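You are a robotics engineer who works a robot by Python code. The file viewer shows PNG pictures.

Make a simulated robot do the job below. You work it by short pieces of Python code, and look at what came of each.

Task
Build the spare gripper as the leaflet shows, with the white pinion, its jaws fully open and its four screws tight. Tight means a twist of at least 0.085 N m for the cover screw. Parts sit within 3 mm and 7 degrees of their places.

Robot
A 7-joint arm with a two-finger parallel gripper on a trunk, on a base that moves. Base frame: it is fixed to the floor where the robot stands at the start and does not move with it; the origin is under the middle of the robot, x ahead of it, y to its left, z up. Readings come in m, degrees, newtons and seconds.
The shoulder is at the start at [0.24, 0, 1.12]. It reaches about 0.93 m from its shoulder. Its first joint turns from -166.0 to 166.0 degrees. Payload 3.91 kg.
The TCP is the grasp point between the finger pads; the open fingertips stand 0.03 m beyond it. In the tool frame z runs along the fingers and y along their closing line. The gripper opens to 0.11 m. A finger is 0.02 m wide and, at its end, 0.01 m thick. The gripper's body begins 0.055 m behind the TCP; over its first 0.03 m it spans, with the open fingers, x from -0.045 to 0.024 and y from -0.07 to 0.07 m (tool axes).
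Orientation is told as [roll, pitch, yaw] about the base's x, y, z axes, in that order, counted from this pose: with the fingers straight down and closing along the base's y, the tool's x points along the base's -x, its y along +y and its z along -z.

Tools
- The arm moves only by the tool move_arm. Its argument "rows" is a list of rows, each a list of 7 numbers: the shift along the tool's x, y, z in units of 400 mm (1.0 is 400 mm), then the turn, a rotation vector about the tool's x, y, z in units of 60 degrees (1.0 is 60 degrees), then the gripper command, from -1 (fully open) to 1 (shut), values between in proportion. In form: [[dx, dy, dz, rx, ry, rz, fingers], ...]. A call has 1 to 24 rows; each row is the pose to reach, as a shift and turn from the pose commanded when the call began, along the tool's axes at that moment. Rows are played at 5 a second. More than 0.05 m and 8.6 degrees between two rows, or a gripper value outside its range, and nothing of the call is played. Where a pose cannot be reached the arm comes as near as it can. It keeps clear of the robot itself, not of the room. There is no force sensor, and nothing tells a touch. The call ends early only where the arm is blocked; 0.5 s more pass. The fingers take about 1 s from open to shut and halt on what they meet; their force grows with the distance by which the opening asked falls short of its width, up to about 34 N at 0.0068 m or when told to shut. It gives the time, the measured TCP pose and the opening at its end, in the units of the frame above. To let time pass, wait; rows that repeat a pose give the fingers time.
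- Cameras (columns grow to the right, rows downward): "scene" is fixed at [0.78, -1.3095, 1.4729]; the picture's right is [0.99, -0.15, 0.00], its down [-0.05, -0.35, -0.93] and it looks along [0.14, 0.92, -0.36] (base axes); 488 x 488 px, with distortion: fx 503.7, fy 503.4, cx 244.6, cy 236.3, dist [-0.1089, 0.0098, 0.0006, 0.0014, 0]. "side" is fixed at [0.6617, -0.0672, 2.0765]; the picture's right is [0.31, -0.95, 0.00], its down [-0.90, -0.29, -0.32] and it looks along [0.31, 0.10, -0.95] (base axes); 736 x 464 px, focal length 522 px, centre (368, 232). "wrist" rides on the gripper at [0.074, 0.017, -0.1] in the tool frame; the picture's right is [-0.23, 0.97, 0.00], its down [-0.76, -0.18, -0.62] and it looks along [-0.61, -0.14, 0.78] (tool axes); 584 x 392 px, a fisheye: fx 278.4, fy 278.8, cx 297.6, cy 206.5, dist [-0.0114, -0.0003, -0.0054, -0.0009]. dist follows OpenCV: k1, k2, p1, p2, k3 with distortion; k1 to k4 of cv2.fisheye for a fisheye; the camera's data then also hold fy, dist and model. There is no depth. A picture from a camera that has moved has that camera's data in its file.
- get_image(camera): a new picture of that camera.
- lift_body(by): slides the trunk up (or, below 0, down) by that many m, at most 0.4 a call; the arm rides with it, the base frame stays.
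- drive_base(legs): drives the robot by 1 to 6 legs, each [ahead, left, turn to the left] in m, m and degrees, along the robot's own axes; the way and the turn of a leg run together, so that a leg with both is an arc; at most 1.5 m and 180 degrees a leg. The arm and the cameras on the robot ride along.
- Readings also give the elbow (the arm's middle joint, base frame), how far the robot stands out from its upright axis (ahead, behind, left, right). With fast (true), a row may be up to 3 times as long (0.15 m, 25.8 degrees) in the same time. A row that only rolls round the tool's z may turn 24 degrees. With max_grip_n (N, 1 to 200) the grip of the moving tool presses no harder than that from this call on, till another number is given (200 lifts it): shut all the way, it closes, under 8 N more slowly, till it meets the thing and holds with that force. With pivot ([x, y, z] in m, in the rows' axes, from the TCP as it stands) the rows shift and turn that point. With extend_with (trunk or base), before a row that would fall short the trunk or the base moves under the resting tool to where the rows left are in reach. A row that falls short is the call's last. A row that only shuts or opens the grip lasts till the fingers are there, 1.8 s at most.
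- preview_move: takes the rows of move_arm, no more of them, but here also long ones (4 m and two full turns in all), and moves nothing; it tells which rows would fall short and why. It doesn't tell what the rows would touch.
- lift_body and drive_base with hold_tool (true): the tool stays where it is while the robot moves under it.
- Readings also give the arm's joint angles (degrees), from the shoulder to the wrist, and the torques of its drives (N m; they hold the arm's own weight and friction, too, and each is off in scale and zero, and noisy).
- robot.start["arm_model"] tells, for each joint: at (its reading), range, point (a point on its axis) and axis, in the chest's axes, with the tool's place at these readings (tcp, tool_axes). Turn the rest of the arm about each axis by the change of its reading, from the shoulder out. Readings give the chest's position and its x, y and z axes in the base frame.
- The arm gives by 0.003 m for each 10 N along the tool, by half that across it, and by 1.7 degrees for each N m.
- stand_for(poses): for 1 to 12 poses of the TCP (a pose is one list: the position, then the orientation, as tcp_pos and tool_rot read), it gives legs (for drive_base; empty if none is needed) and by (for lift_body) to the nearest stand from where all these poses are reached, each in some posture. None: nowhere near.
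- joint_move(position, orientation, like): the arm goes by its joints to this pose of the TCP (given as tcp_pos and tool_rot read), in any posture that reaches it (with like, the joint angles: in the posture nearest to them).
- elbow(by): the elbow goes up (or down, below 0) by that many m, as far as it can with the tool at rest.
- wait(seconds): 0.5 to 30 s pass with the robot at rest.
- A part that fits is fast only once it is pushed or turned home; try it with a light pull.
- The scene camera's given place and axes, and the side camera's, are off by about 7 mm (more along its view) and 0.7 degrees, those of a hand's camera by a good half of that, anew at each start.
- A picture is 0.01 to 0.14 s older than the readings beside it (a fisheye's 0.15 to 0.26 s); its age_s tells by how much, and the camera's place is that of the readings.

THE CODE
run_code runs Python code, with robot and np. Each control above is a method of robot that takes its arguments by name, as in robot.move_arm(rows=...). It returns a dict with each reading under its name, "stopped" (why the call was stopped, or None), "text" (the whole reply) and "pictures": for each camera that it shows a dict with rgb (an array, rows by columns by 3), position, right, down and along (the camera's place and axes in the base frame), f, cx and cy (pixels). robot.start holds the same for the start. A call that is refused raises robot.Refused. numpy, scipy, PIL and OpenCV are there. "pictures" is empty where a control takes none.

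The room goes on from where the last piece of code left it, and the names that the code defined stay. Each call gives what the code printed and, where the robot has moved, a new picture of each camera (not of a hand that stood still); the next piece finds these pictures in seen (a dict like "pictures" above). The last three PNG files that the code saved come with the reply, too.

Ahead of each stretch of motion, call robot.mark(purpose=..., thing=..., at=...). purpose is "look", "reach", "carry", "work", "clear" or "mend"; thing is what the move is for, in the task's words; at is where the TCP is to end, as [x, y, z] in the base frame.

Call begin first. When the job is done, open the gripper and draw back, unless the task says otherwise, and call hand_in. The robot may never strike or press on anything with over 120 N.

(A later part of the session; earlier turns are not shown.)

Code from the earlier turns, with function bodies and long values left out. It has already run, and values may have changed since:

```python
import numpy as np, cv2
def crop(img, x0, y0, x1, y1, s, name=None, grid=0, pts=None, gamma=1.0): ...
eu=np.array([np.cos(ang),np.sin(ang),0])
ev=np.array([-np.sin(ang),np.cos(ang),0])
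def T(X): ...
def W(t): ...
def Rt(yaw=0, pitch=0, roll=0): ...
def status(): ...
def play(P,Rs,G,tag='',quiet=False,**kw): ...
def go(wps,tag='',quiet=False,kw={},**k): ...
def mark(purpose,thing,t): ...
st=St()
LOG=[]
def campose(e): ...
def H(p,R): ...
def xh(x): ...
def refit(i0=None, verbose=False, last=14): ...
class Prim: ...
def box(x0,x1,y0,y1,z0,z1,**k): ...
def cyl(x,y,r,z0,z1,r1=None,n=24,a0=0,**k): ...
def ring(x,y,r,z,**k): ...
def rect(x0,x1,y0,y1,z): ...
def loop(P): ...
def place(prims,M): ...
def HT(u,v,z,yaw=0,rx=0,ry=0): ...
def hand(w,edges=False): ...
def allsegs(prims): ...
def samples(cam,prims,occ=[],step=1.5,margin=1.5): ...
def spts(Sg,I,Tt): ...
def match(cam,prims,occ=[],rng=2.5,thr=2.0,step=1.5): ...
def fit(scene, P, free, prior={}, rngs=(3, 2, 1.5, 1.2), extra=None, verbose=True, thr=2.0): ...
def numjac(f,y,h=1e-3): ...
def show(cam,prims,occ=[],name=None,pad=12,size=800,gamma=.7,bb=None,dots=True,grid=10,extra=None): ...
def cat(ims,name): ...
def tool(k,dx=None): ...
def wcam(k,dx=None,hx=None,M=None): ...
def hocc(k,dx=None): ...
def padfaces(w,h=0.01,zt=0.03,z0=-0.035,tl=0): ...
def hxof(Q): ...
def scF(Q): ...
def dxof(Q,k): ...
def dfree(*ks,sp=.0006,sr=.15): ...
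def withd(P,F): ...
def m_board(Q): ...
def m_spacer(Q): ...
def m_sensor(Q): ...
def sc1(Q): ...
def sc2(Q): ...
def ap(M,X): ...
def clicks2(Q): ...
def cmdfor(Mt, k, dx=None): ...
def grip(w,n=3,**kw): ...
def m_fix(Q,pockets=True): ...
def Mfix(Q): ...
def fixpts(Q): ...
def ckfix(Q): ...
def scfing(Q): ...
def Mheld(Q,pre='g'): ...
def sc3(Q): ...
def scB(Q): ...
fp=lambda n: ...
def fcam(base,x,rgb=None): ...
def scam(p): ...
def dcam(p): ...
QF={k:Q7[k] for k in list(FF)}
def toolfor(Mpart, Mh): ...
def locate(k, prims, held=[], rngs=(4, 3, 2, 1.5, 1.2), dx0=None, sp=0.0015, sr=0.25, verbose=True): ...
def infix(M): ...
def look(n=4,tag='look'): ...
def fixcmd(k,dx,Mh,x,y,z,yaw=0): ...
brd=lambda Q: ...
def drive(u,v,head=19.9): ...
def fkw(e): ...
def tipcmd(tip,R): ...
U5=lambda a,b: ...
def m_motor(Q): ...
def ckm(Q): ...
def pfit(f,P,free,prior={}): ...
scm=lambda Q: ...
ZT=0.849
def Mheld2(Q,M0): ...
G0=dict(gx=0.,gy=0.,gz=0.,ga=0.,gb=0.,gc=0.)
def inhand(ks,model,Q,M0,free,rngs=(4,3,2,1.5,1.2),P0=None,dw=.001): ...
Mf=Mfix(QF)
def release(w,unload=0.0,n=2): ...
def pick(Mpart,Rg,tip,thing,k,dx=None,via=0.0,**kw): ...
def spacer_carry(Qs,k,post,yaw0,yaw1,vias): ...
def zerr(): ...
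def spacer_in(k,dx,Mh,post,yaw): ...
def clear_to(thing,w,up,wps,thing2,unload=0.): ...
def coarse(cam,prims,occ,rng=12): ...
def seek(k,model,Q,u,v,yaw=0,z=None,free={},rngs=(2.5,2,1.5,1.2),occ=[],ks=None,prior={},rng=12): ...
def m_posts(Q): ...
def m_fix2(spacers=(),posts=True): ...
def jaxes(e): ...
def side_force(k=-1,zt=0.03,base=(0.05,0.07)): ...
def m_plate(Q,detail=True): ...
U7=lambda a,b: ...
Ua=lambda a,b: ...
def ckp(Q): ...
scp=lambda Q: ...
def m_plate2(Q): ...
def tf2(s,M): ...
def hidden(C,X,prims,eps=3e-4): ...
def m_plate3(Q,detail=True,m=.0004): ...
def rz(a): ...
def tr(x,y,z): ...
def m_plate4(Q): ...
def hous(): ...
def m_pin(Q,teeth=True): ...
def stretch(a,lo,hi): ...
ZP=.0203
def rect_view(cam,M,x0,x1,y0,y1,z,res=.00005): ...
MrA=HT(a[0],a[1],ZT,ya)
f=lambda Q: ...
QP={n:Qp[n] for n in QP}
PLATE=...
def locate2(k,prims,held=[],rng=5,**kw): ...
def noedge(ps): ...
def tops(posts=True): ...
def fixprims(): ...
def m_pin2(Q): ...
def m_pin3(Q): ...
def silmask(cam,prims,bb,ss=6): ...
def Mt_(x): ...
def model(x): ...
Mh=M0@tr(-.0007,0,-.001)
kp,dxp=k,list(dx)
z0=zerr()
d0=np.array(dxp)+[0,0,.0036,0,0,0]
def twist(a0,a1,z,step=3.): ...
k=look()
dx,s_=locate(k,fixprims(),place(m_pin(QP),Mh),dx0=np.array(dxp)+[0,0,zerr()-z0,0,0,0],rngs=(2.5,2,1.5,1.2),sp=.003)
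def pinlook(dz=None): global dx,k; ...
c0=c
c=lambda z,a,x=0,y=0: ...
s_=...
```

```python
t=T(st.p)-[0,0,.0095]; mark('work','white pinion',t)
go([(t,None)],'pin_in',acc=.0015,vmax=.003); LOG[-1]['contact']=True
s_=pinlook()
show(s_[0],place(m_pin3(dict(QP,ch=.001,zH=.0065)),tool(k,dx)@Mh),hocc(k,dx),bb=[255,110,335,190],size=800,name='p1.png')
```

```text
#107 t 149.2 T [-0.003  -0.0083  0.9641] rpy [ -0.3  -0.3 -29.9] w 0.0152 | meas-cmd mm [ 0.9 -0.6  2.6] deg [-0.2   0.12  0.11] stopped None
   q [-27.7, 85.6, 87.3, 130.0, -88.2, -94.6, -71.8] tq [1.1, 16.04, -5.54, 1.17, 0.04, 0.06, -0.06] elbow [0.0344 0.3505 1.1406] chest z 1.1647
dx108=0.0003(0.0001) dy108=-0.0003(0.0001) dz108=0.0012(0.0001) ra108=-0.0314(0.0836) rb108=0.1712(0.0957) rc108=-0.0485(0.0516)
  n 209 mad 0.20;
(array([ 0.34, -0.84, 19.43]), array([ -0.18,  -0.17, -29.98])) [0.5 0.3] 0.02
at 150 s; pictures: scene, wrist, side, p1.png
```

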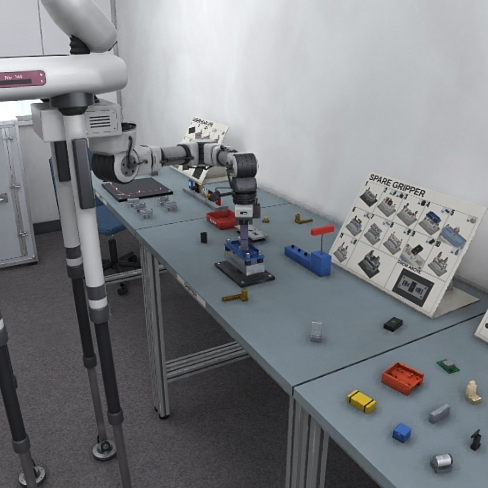

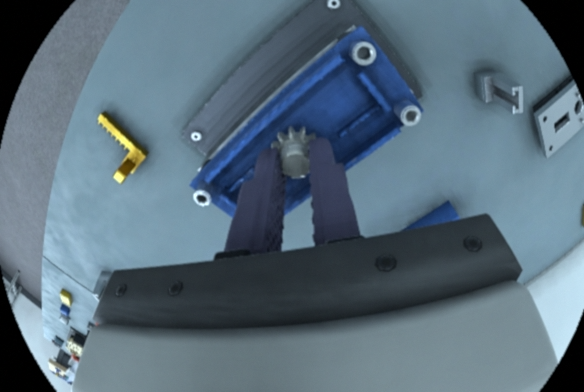

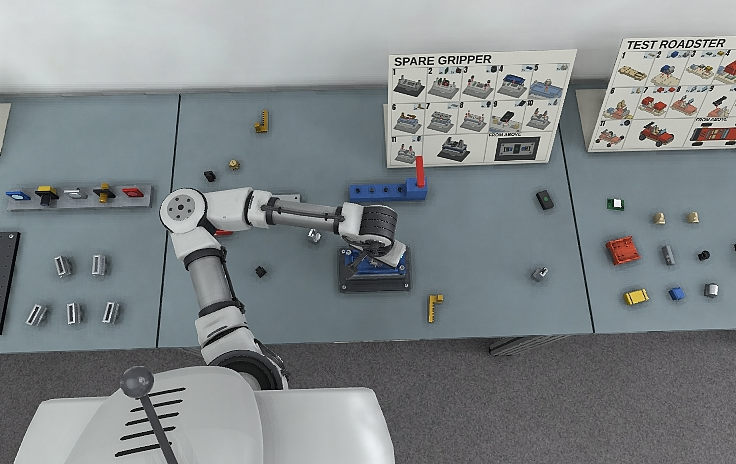

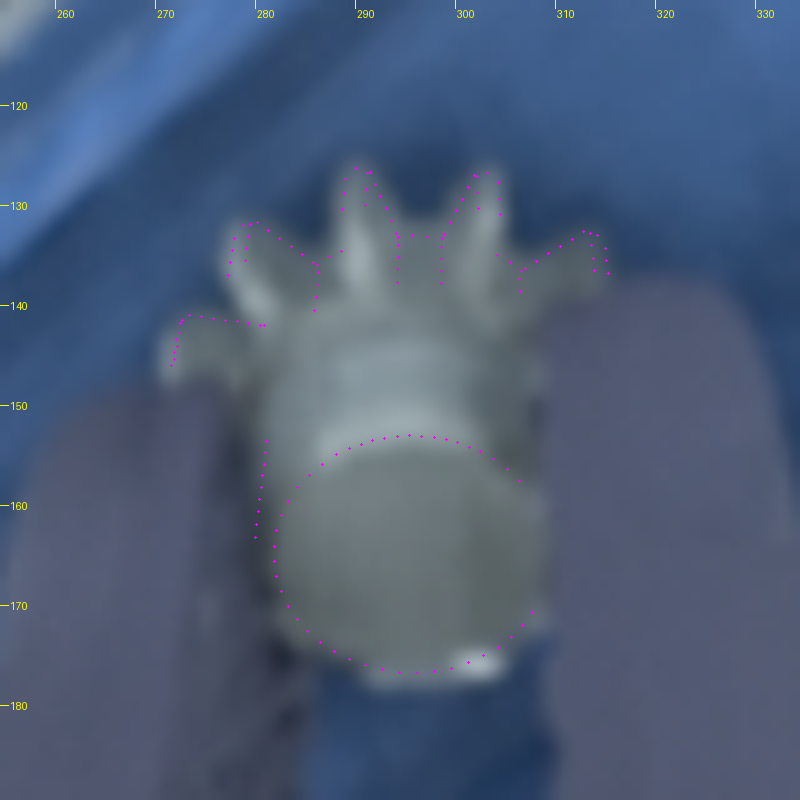

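```python
t0=T(st.p); mark('clear','white pinion',t0+[0,0,.04]); release(.026,.0027,2)
rA=T(ap(MrA,[.008,.022,0])); print(rA)
mark('reach','rack',[rA[0],rA[1],.93])
go([(t0+[0,0,.03],None),([0.03,0.0,1.015],Rt(-12))],'pin_out',blend=.015); kv=look()
go([([rA[0]-.04,rA[1]-.03,.985],Rt(2),.03),([rA[0],rA[1],.925],Rt(2.2))],'rack_hover',blend=.04); kb=look(); refit()
dxv,s_=locate2(kv,fixprims()); cv=s_[0]
Mr=Mf@rz(-90)
a=rect_view(cv,Mr,-.072,.072,-.032,.032,ZP+.008,res=.00008); a.save('p1.png'); rect_view(cv,Mr,-.072,.072,-.032,.032,ZP+.003,res=.00008).save('p2.png')
crop(LOG[kb]['pics']['wrist']['rgb'],225,90,345,220,9,'p3.png',grid=10,gamma=.8)
```

```text
[0.384  0.2872 0.849 ]
#110 t 152.3 T [ 0.0304 -0.      1.0171] rpy [  0.2   0.  -12.2] w 0.026 | meas-cmd mm [ 0.4 -0.   2.1] deg [ 0.2  -0.04 -0.2 ] stopped None
   q [-28.1, 89.0, 80.2, 124.7, -94.8, -98.8, -84.1] tq [0.32, 19.39, -7.03, 0.61, -0.03, 0.03, -0.02] elbow [0.0348 0.3547 1.1642] chest z 1.1645
#112 t 156.3 T [0.3841 0.2879 0.9254] rpy [0.1 0.2 2.2] w 0.0297 | meas-cmd mm [0.1 0.7 0.4] deg [ 0.09  0.2  -0.  ] stopped None
   q [-28.9, 84.5, 85.5, 46.5, -82.9, -89.8, -19.2] tq [0.73, 31.98, -5.89, 1.13, 0.03, -0.04, -0.03] elbow [0.0321 0.3601 1.1352] chest z 1.1687
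coarse [1. 0.]
dx111=-0.0003(0.0002) dy111=-0.0016(0.0002) dz111=0.0003(0.0002) ra111=0.2676(0.1228) rb111=0.0339(0.1192) rc111=-0.3651(0.0511)
  n 221 mad 0.19;
at 157 s; pictures: scene, wrist, side, p1.png, p2.png, p3.png
```

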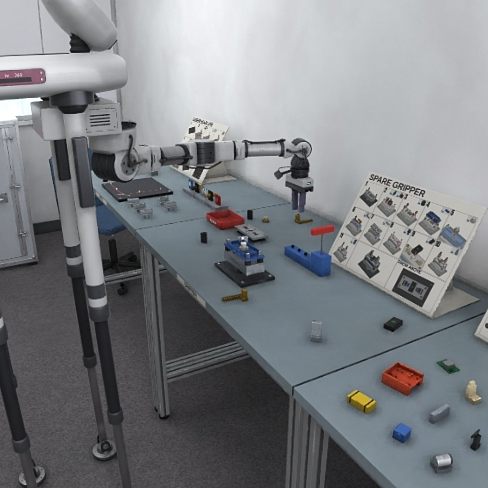

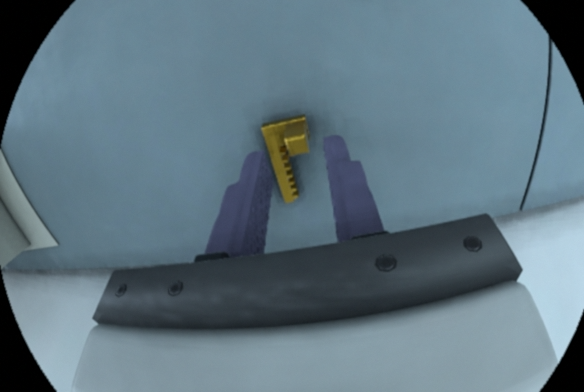

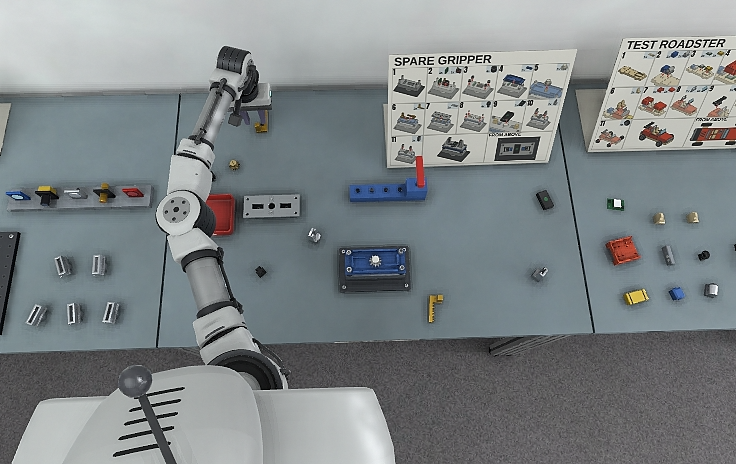

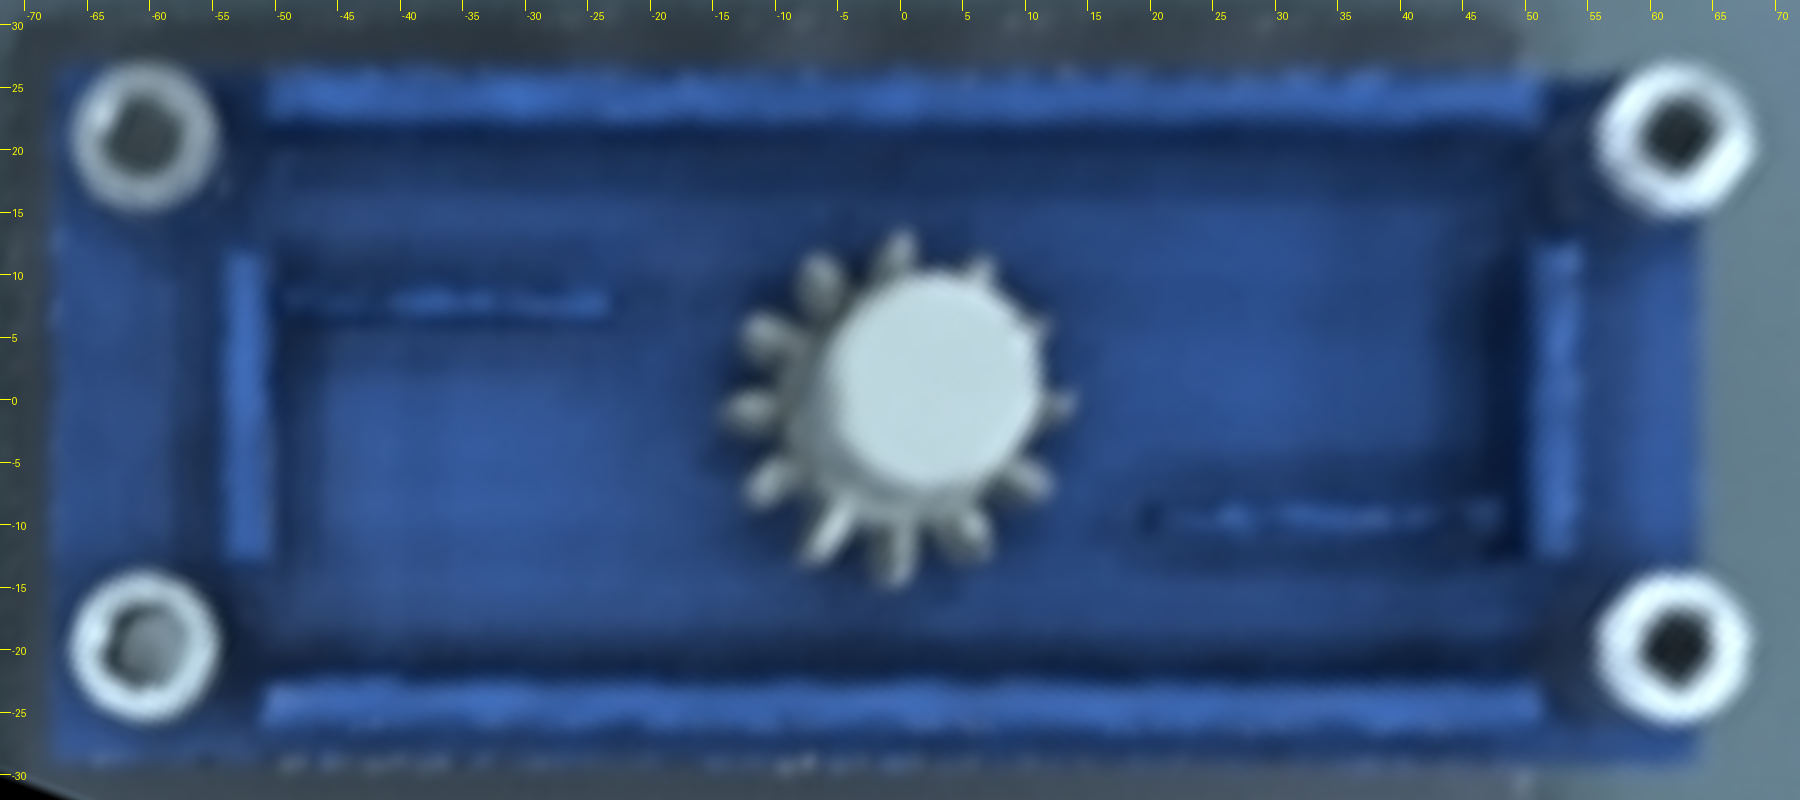

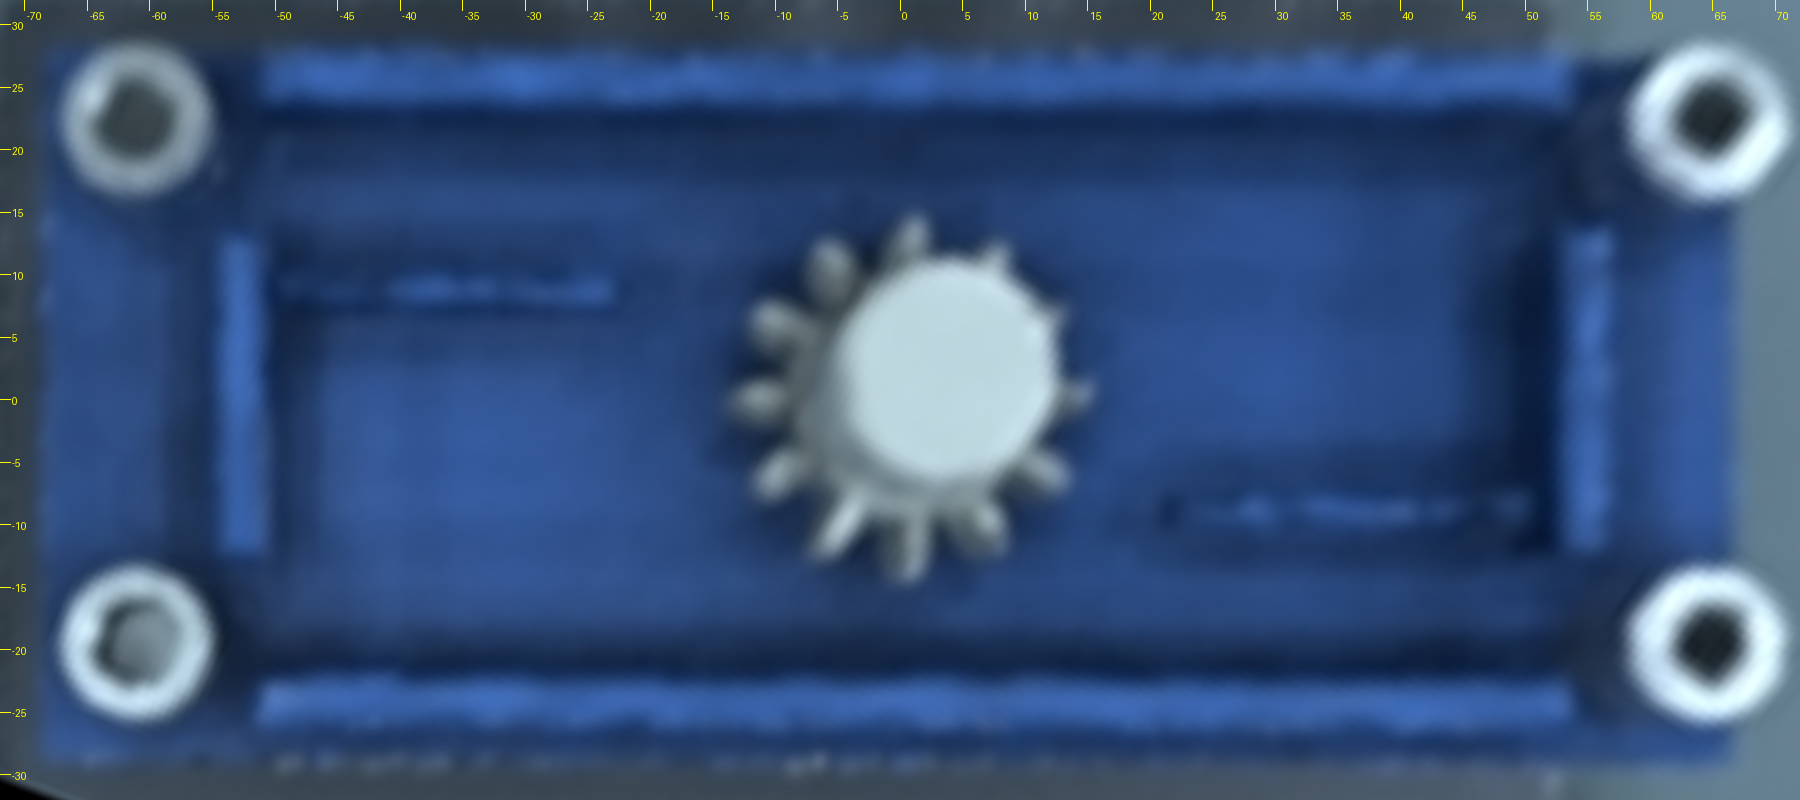

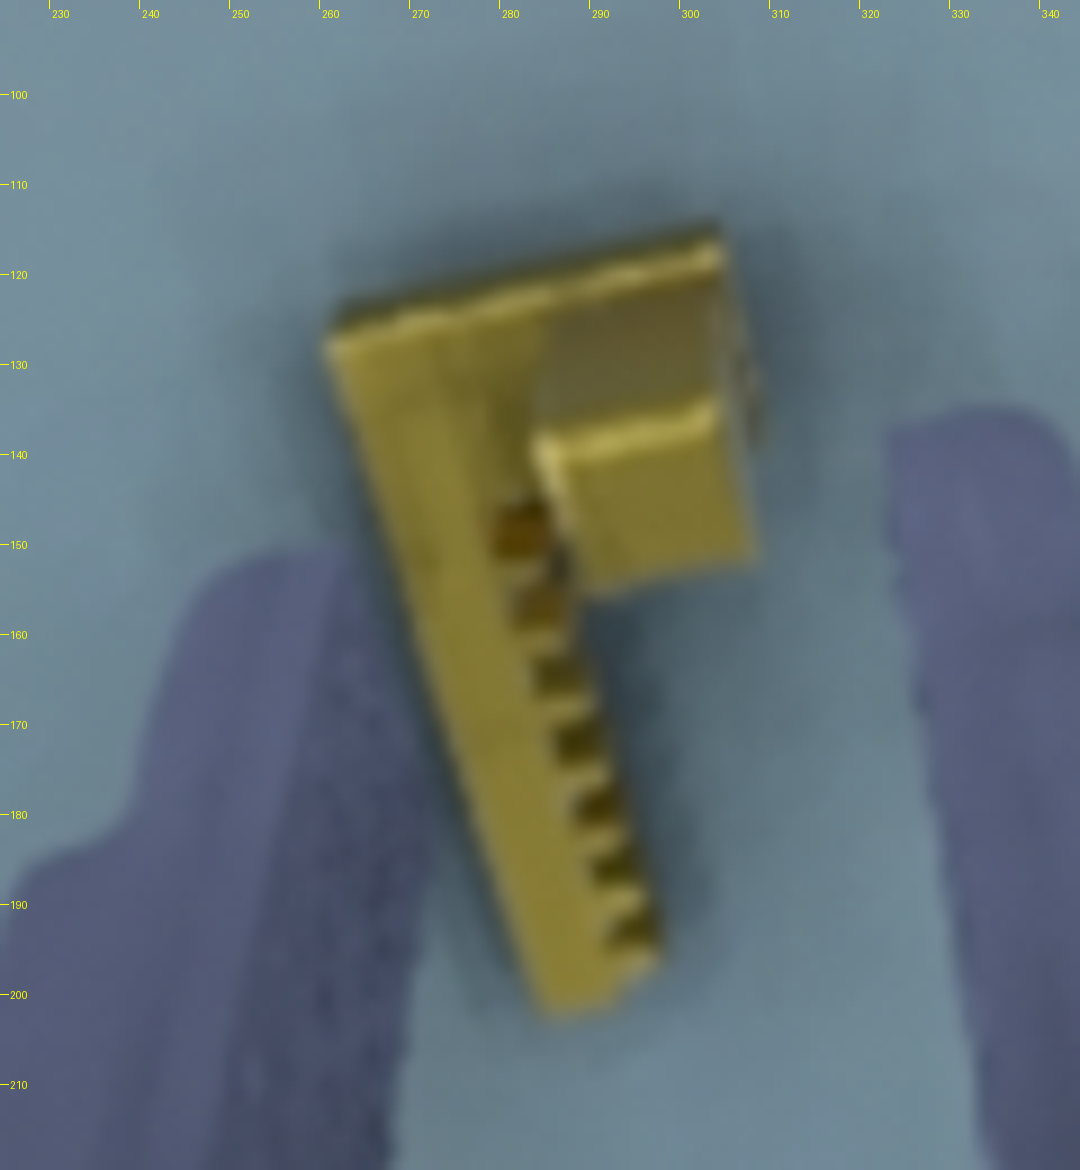

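```python
def m_rack(Q,teeth=True,post=True):
    # origin under the post's centre, x along the bar, bar on the -y side
    h=Q['kh']; y0=-Q['ky']; y1=y0+Q['kb']; x0=-Q['kx']; x1=Q['kx']; s=Q['ks']/2; L=Q['kL']
    o=[box(x0,L,y0,y1,0,h,edges=False),box(x0,x1,y0,Q['kw'],0,h,edges=False),box(-s,s,-s,s,h,Q['kH'],use='tv',edges=post)]
    ln=lambda P:Prim(np.array(P)[[0,1,1]]-[0,0,1e-3],np.array(P)[[0,1,1]],solid=False,use='t')
    E=[[(x0,y0,h),(L,y0,h)],[(x0,y0,h),(x0,Q['kw'],h)],[(x0,Q['kw'],h),(x1,Q['kw'],h)],[(x1,Q['kw'],h),(x1,y1,h)],[(L,y0,h),(L,y1,h)],
       [(x0,y0,0),(L,y0,0)],[(x0,y0,0),(x0,Q['kw'],0)],[(x0,Q['kw'],0),(x1,Q['kw'],0)],[(x1,Q['kw'],0),(x1,y1+.005,0)],[(L,y0,0),(L,y1,0)],[(x0,y0,0),(x0,y0,h)],[(x0,Q['kw'],0),(x0,Q['kw'],h)]]
    o+=[Seg(*e) for e in E]
    for i in range(7):
        x=Q['kt']+i*.006283; l=lambda z:[[x-.0012,y1,z],[x+.0012,y1,z],[x+.0006,y1+.0045,z],[x-.0006,y1+.0045,z]]
        o.append(Prim(l(0),l(h),edges=False))
        if teeth: o+=[Seg((x-.0012,y1-.0008,h),(x-.0006,y1+.005,h)),Seg((x+.0012,y1-.0008,h),(x+.0006,y1+.005,h))]
    return o
class Seg(Prim):
    def __init__(s,a,b): s.b=np.array([a],float); s.t=np.array([b],float); s.solid=False; s.smooth=False; s.edges=True; s.use='v'
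    def tf(s,M): return Seg(ap(M,s.b[0]),ap(M,s.t[0]))
QR=dict(kh=.008,ky=.022,kb=.0075,kx=.008,kw=.0073,ks=.012,kL=.055,kH=.03,kt=.0137)
vs=[kb,24,27,68,79]
F=dict(u=.003,v=.003,yaw=2,kh=.001,ky=.001,kx=.001,kw=.001,ks=.001,kL=.001,kH=.003,kt=.0005,**dfree(*vs[1:],sp=.001))
P=withd(dict(QR,u=rA[0],v=rA[1],yaw=2.2,z=ZT),F)
f=lambda Q:[(wcam(j,dxof(Q,j)),place(m_rack(Q),HT(Q['u'],Q['v'],Q['z'],Q['yaw'])),hocc(j)) for j in vs]
sh,d=coarse(*f(P)[0],5); P['u']+=d@eu; P['v']+=d@ev; print(sh)
for i,j in enumerate(vs[1:],1):
    sh,d=coarse(*f(P)[i],6); P['dx%d'%j]-=d@eu; P['dy%d'%j]-=d@ev; print(j,sh)
Qr=fit(f,P,F,prior={n:0 for n in dfree(*vs[1:])},rngs=(2.5,2,1.5,1.2,1.))
S_=f(Qr); cat([show(*S_[i],size=900,pad=5) for i in(0,1)],'p1.png'); cat([show(*S_[i],size=600,pad=5) for i in(2,3,4)],'p2.png')
```

```text
[-0.5  0.5]
24 [1. 0.]
27 [3.5 0. ]
68 [-1.  -2.5]
79 [2.  1.5]
u=0.3847(0.0001) v=0.2870(0.0001) yaw=1.7814(0.1259) kh=0.0078(0.0001) ky=0.0222(0.0001) kx=0.0082(0.0001) kw=0.0073(0.0001) ks=0.0120(0.0001) kL=0.0554(0.0002) kH=0.0291(0.0002) kt=0.0138(0.0001) dx24=-0.0001(0.0003) dy24=-0.0010(0.0003) dz24=0.0000(0.0005) ra24=0.0506(0.1304) rb24=-0.0282(0.1316) rc24=0.0695(0.1194) dx27=-0.0009(0.0002) dy27=-0.0014(0.0003) dz27=0.0006(0.0004) ra27=-0.0338(0.1277) rb27=0.0053(0.1218) rc27=-0.0484(0.1182) dx68=0.0018(0.0005) dy68=0.0005(0.0005) dz68=-0.0003(0.0006) ra68=0.0414(0.1285) rb68=0.0192(0.1261) rc68=0.1484(0.1253) dx79=-0.0002(0.0006) dy79=-0.0015(0.0007) dz79=-0.0018(0.0007) ra79=-0.1653(0.1291) rb79=0.1042(0.1337) rc79=-0.0433(0.1237)
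  n 236 mad 0.26;  n 191 mad 0.14;  n 209 mad 0.10;  n 150 mad 0.19;  n 137 mad 0.22;
at 157 s; pictures: p1.png, p2.png
```

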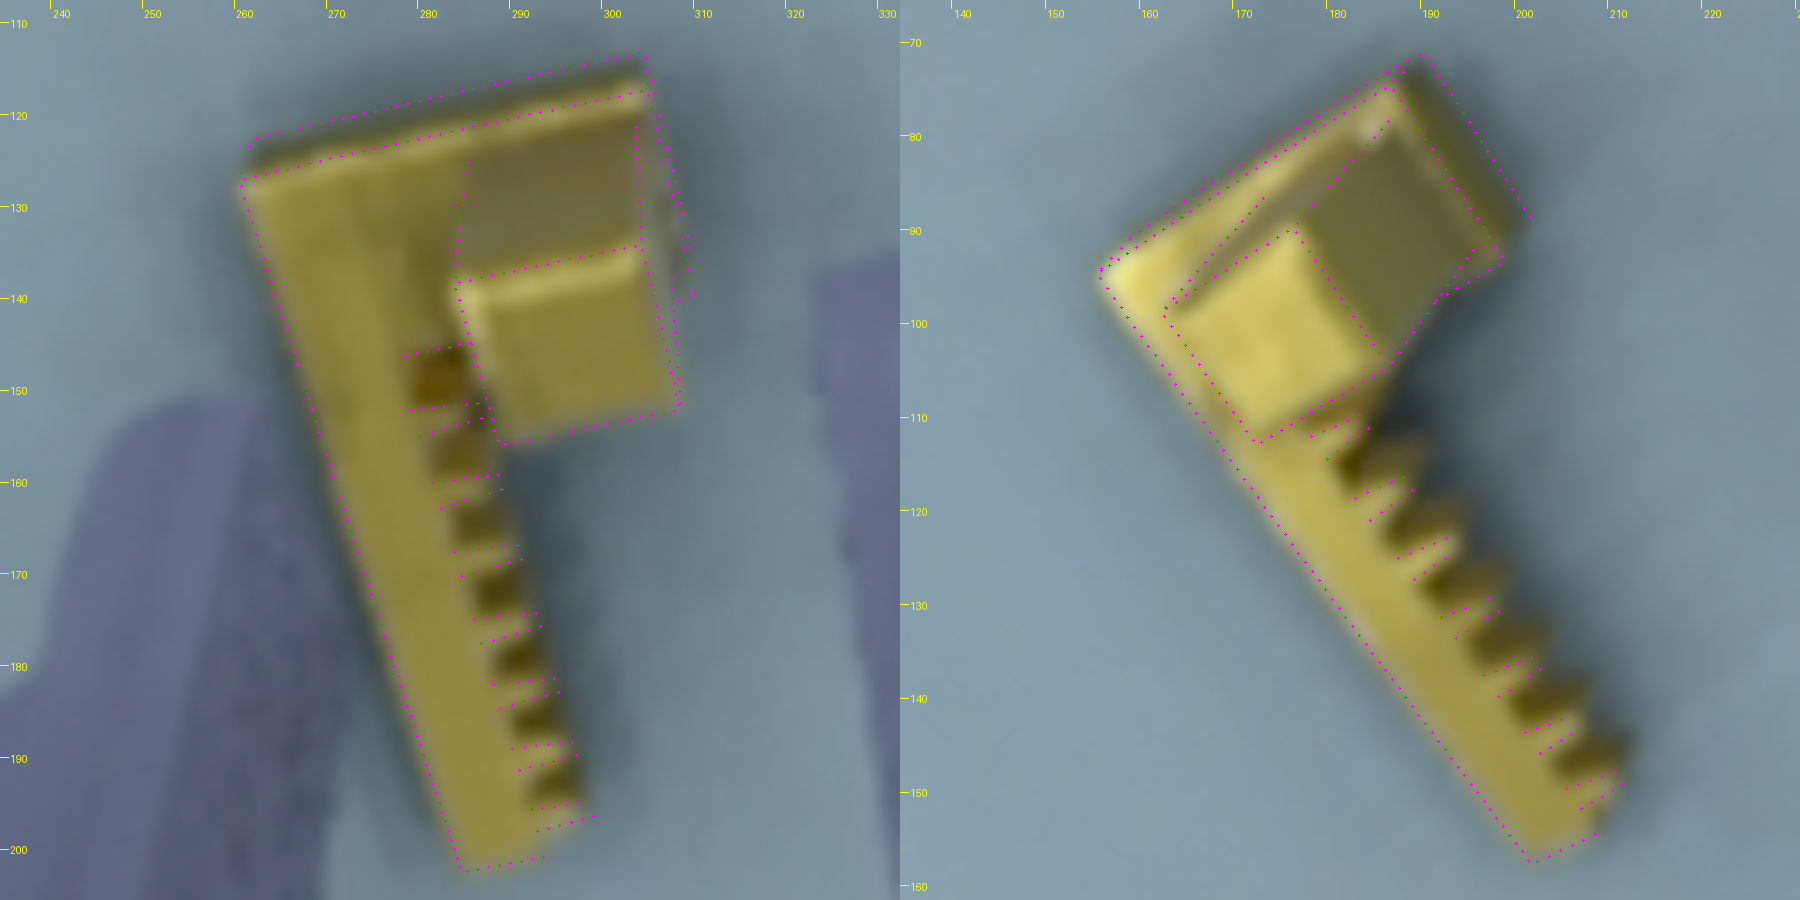

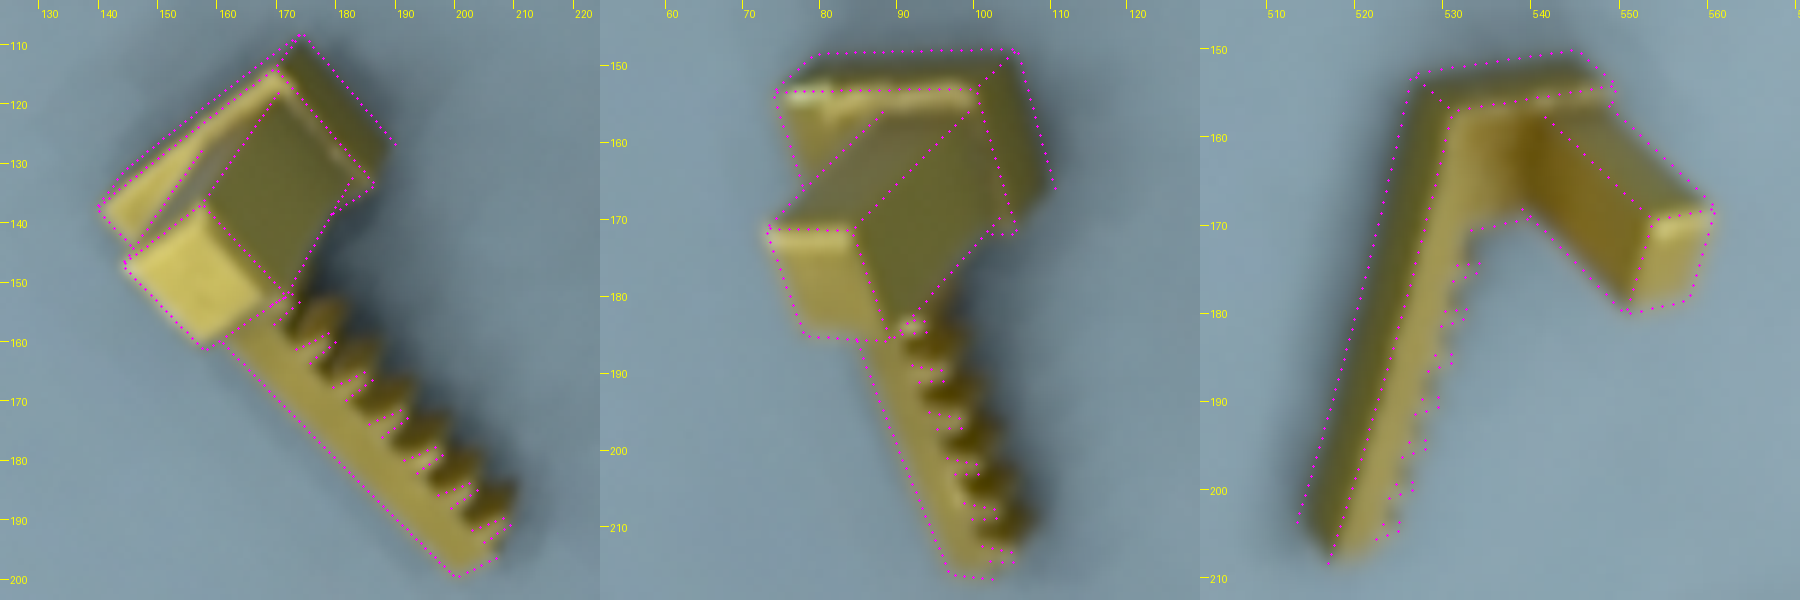

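```python
QR={n:Qr[n] for n in QR}
Mp=HT(Qr['u'],Qr['v'],ZT,Qr['yaw'])
M0=pick(Mp,Rt(Qr['yaw']),[Qr['u'],Qr['v'],ZT+.0135],'rack',kb)
PIN=[cyl(0,0,.008,ZP,ZP+.0192,edges=False),cyl(0,0,.0135,ZP,ZP+.007,edges=False)]
def fixprims(): return place(tops()+noedge([box(-.029,.029,-.069,.069,-.028,0)]+PLATE)+PIN,Mf)
t0=T(st.p); t,R=fixcmd(len(LOG)-1,None,M0,0,.0418,ZP+.0125,-90); print(t); assert .009<st.r['grip_width']<.013
wp=[(t0+[0,0,.07],None),([0.27,0.21,1.0],Rt(-30)),([0.05,0.07,1.01],Rt(-88)),(t+[0,0,.025],R),(t,R)]
mark('carry','rack',t); go(wp,'rack_over',blend=.035); k=look(); refit()
def rackcheck(k,free=dict(gx=.002,gy=.0007,gz=.001,ga=.5,gb=1,gc=1),dx0=None):
    global Qh_r,Mh,dx
    Qh_r,s1=inhand([k],m_rack,QR,M0,free,rngs=(3,2,1.5,1.2),P0=None if dx0 is None else {n:Qh_r[n] for n in G0}); Mh=Mheld2(Qh_r,M0)
    if dx0 is None: dx,s_=locate2(k,fixprims(),place(m_rack(QR),Mh))
    else: dx,s_=locate(k,fixprims(),place(m_rack(QR),Mh),dx0=dx0,rngs=(3,2,1.5,1.2),sp=.003)
    print(infix(tool(k,dx)@Mh),side_force())
    cat([show(*s1[0],size=900,pad=5),show(s_[0],place(tops()+PLATE,Mf),s_[2],size=900,bb=[200,30,400,250])],'p1.png')
rackcheck(k)
```

```text
#115 t 158.6 T [0.3851 0.2871 0.8919] rpy [-0.3 -0.2  1.7] w 0.0111 | meas-cmd mm [ 0.4  0.  -0.6] deg [-0.29 -0.21 -0.08] stopped None
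   q [-28.6, 81.7, 85.7, 45.7, -81.2, -87.1, -18.2] tq [0.81, 31.71, -5.78, 1.89, 0.05, 0.06, 0.02] elbow [0.0298 0.3547 1.1221] chest z 1.1687
[-0.0044  0.0349  0.9786]
#116 t 162.9 T [-0.0055  0.0361  0.978 ] rpy [  0.1  -0.1 -90. ] w 0.0111 | meas-cmd mm [-1.1  1.2 -0.6] deg [-0.1  -0.1   0.08] stopped None
   q [-35.2, 86.8, 85.3, 134.6, -90.9, -95.7, -8.7] tq [1.28, 16.61, -7.25, 0.8, 0.06, 0.19, 0.06] elbow [0.0137 0.3953 1.1476] chest z 1.1658
gx=-0.0009(0.0002) gy=0.0002(0.0001) gz=0.0011(0.0004) ga=-0.9902(0.2941) gb=0.0872(0.2063) gc=0.7551(0.3684)
  n 146 mad 0.23;
coarse [1. 1.]
dx117=-0.0009(0.0001) dy117=0.0000(0.0001) dz117=-0.0016(0.0002) ra117=0.2709(0.0640) rb117=-0.2323(0.0772) rc117=-0.1334(0.0638)
  n 173 mad 0.19;
(array([-0.56, 43.17, 32.45]), array([ -0.77,   0.33, -89.38])) [-0.2 -0.3]
at 163 s; pictures: scene, wrist, side, p1.png
```

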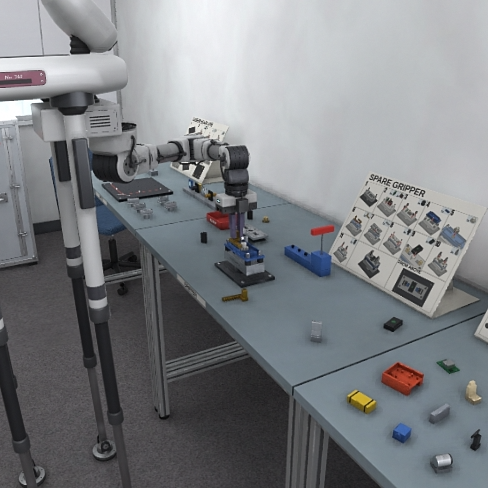

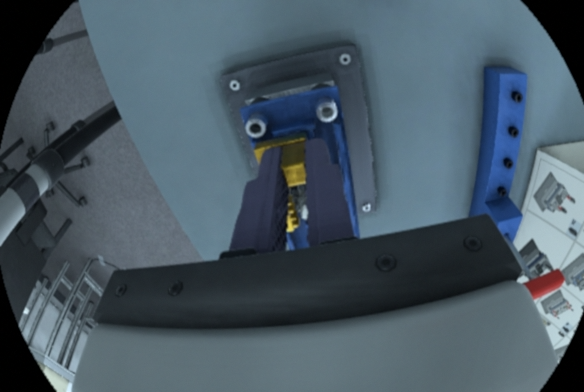

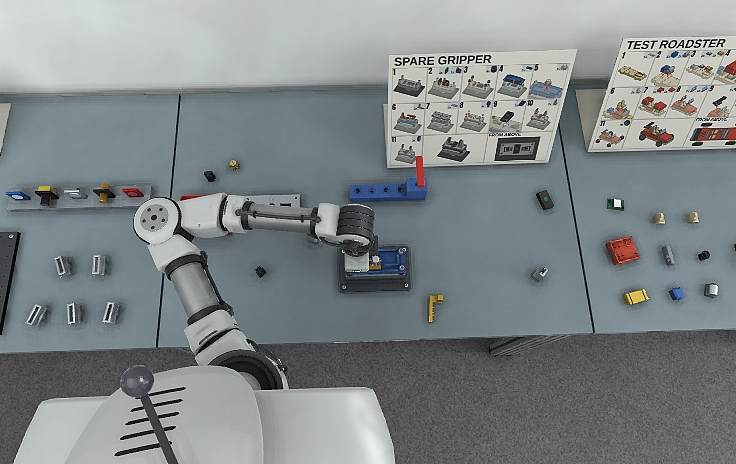

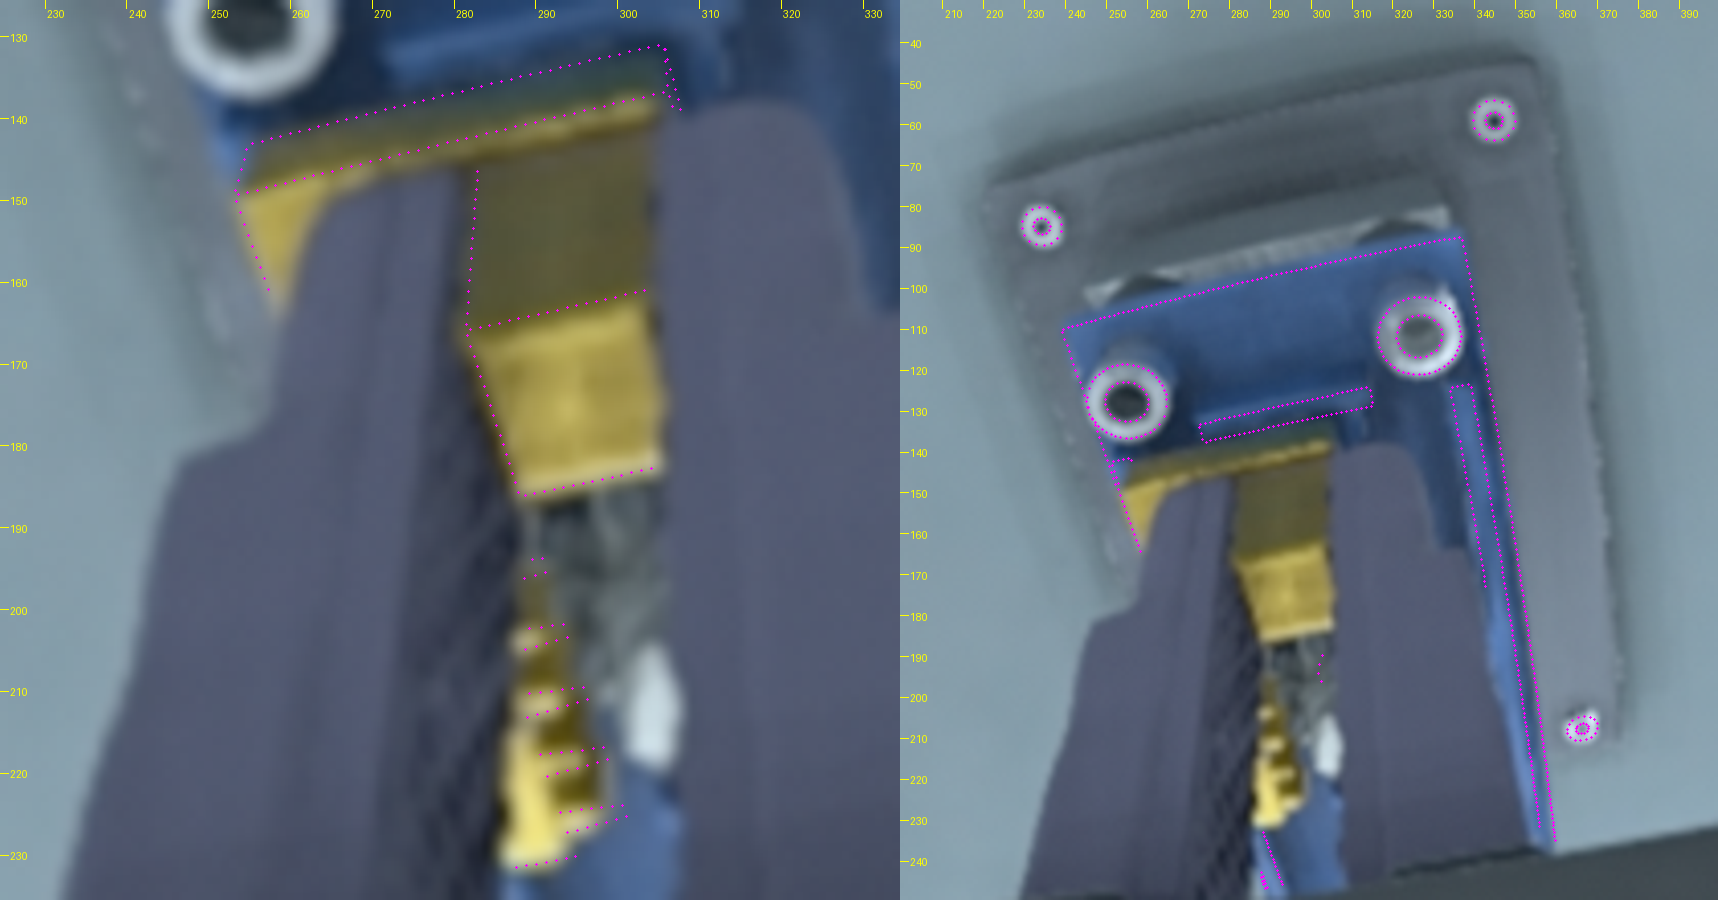

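```python
print(QR); print(Qh_r); print(M0); print(dx); print(len(LOG)); status()
print(QF)
```

```text
{'kh': np.float64(0.007835801228509392), 'ky': np.float64(0.02218683766481889), 'kb': 0.0075, 'kx': np.float64(0.008196347805945256), 'kw': np.float64(0.007287672212148726), 'ks': np.float64(0.011986675861089102), 'kL': np.float64(0.05541777798864926), 'kH': np.float64(0.029058445939270774), 'kt': np.float64(0.013818577054653761)}
{'kh': np.float64(0.007835801228509392), 'ky': np.float64(0.02218683766481889), 'kb': 0.0075, 'kx': np.float64(0.008196347805945256), 'kw': np.float64(0.007287672212148726), 'ks': np.float64(0.011986675861089102), 'kL': np.float64(0.05541777798864926), 'kH': np.float64(0.029058445939270774), 'kt': np.float64(0.013818577054653761), 'gx': np.float64(-0.0008976487484672875), 'gy': np.float64(0.00024188718460499943), 'gz': np.float64(0.001126889135170831), 'ga': np.float64(-0.9901762160914187), 'gb': np.float64(0.08717778313227247), 'gc': np.float64(0.755100276200511)}
[[-1.      0.      0.      0.    ]
 [-0.      1.      0.     -0.    ]
 [ 0.      0.     -1.      0.0435]
 [ 0.      0.      0.      1.    ]]
[np.float64(-0.0008660144332223104), np.float64(4.5113562828841855e-05), np.float64(-0.001583092349352557), np.float64(0.27085985564464893), np.float64(-0.23227516534928128), np.float64(-0.13341143153373203)]
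118
#117 t 163.4 T [-0.0057  0.0358  0.9776] rpy [  0.1  -0.1 -90. ] w 0.0111 | meas-cmd mm [-1.1  0.6 -1.1] deg [-0.07 -0.11  0.09] stopped None
   q [-35.2, 86.8, 85.4, 134.6, -90.8, -95.6, -8.7] tq [0.05, 17.71, -7.21, 0.84, 0.08, 0.0, -0.01] elbow [0.0137 0.3953 1.1476] chest z 1.1658
{'fu': np.float64(-0.004505391144042708), 'fv': np.float64(-0.006901449323763528), 'fz': np.float64(0.9022937531334492), 'fyaw': np.float64(-0.08323972380140854), 'pa': 0.02, 'pb': 0.06, 'ph': np.float64(0.032332753093587886), 'pR': 0.0055, 'pr': np.float64(0.003081691265808403), 'oa': np.float64(0.04391086654450685), 'ob': np.float64(0.07394888049458533), 'oz': np.float64(-0.04105819262228631), 'oR': np.float64(0.004026972700885823), 'fW': np.float64(0.02886127546279391), 'fL': np.float64(0.06889220893931727), 'mW': np.float64(0.011197737489609335), 'm0': np.float64(-0.031048967917883086), 'm1': np.float64(0.011361323205646031), 'kW': np.float64(0.01732767239928635), 'k0': np.float64(0.026667538580130174), 'k1': np.float64(0.03839428374020049), 'or': np.float64(0.0016795233078223102)}
at 163 s; pictures: none, as the robot has not moved
```

```python
k=117
for free in [dict(gx=.002,gy=.0007),dict(gx=.002,gy=.0007,gc=1),dict(gx=.002,gy=.0007,gz=.001,gc=1),dict(gx=.002,gy=.0007,gz=.001,ga=.5,gb=1,gc=1)]:
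    Q_,s1=inhand([k],m_rack,QR,M0,free,rngs=(3,2,1.5,1.2))
    print(infix(tool(k,dx)@Mheld2(Q_,M0)))
    if len(free)==2: a=show(*s1[0],size=900,pad=5)
b=show(*s1[0],size=900,pad=5)
cat([a,b],'p1.png')
crop(LOG[k]['pics']['wrist']['rgb'],0,0,584,392,2.5,'p2.png',grid=50,gamma=.7)
```

```text
gx=-0.0000(0.0001) gy=-0.0001(0.0001)
  n 128 mad 0.38;
(array([-0.93, 42.29, 31.32]), array([  0.22,   0.24, -90.14]))
gx=-0.0002(0.0001) gy=-0.0000(0.0001) gc=0.7966(0.3485)
  n 132 mad 0.35;
(array([-0.8 , 42.43, 31.32]), array([  0.22,   0.24, -89.34]))
gx=-0.0009(0.0002) gy=0.0004(0.0001) gz=0.0012(0.0003) gc=1.0718(0.3134)
  n 137 mad 0.21;
(array([-0.41, 43.19, 32.55]), array([  0.23,   0.24, -89.07]))
gx=-0.0009(0.0002) gy=0.0002(0.0001) gz=0.0011(0.0004) ga=-0.9902(0.2941) gb=0.0872(0.2063) gc=0.7551(0.3684)
  n 146 mad 0.23;
(array([-0.56, 43.17, 32.45]), array([ -0.77,   0.33, -89.38]))
at 163 s; pictures: p1.png, p2.png
```

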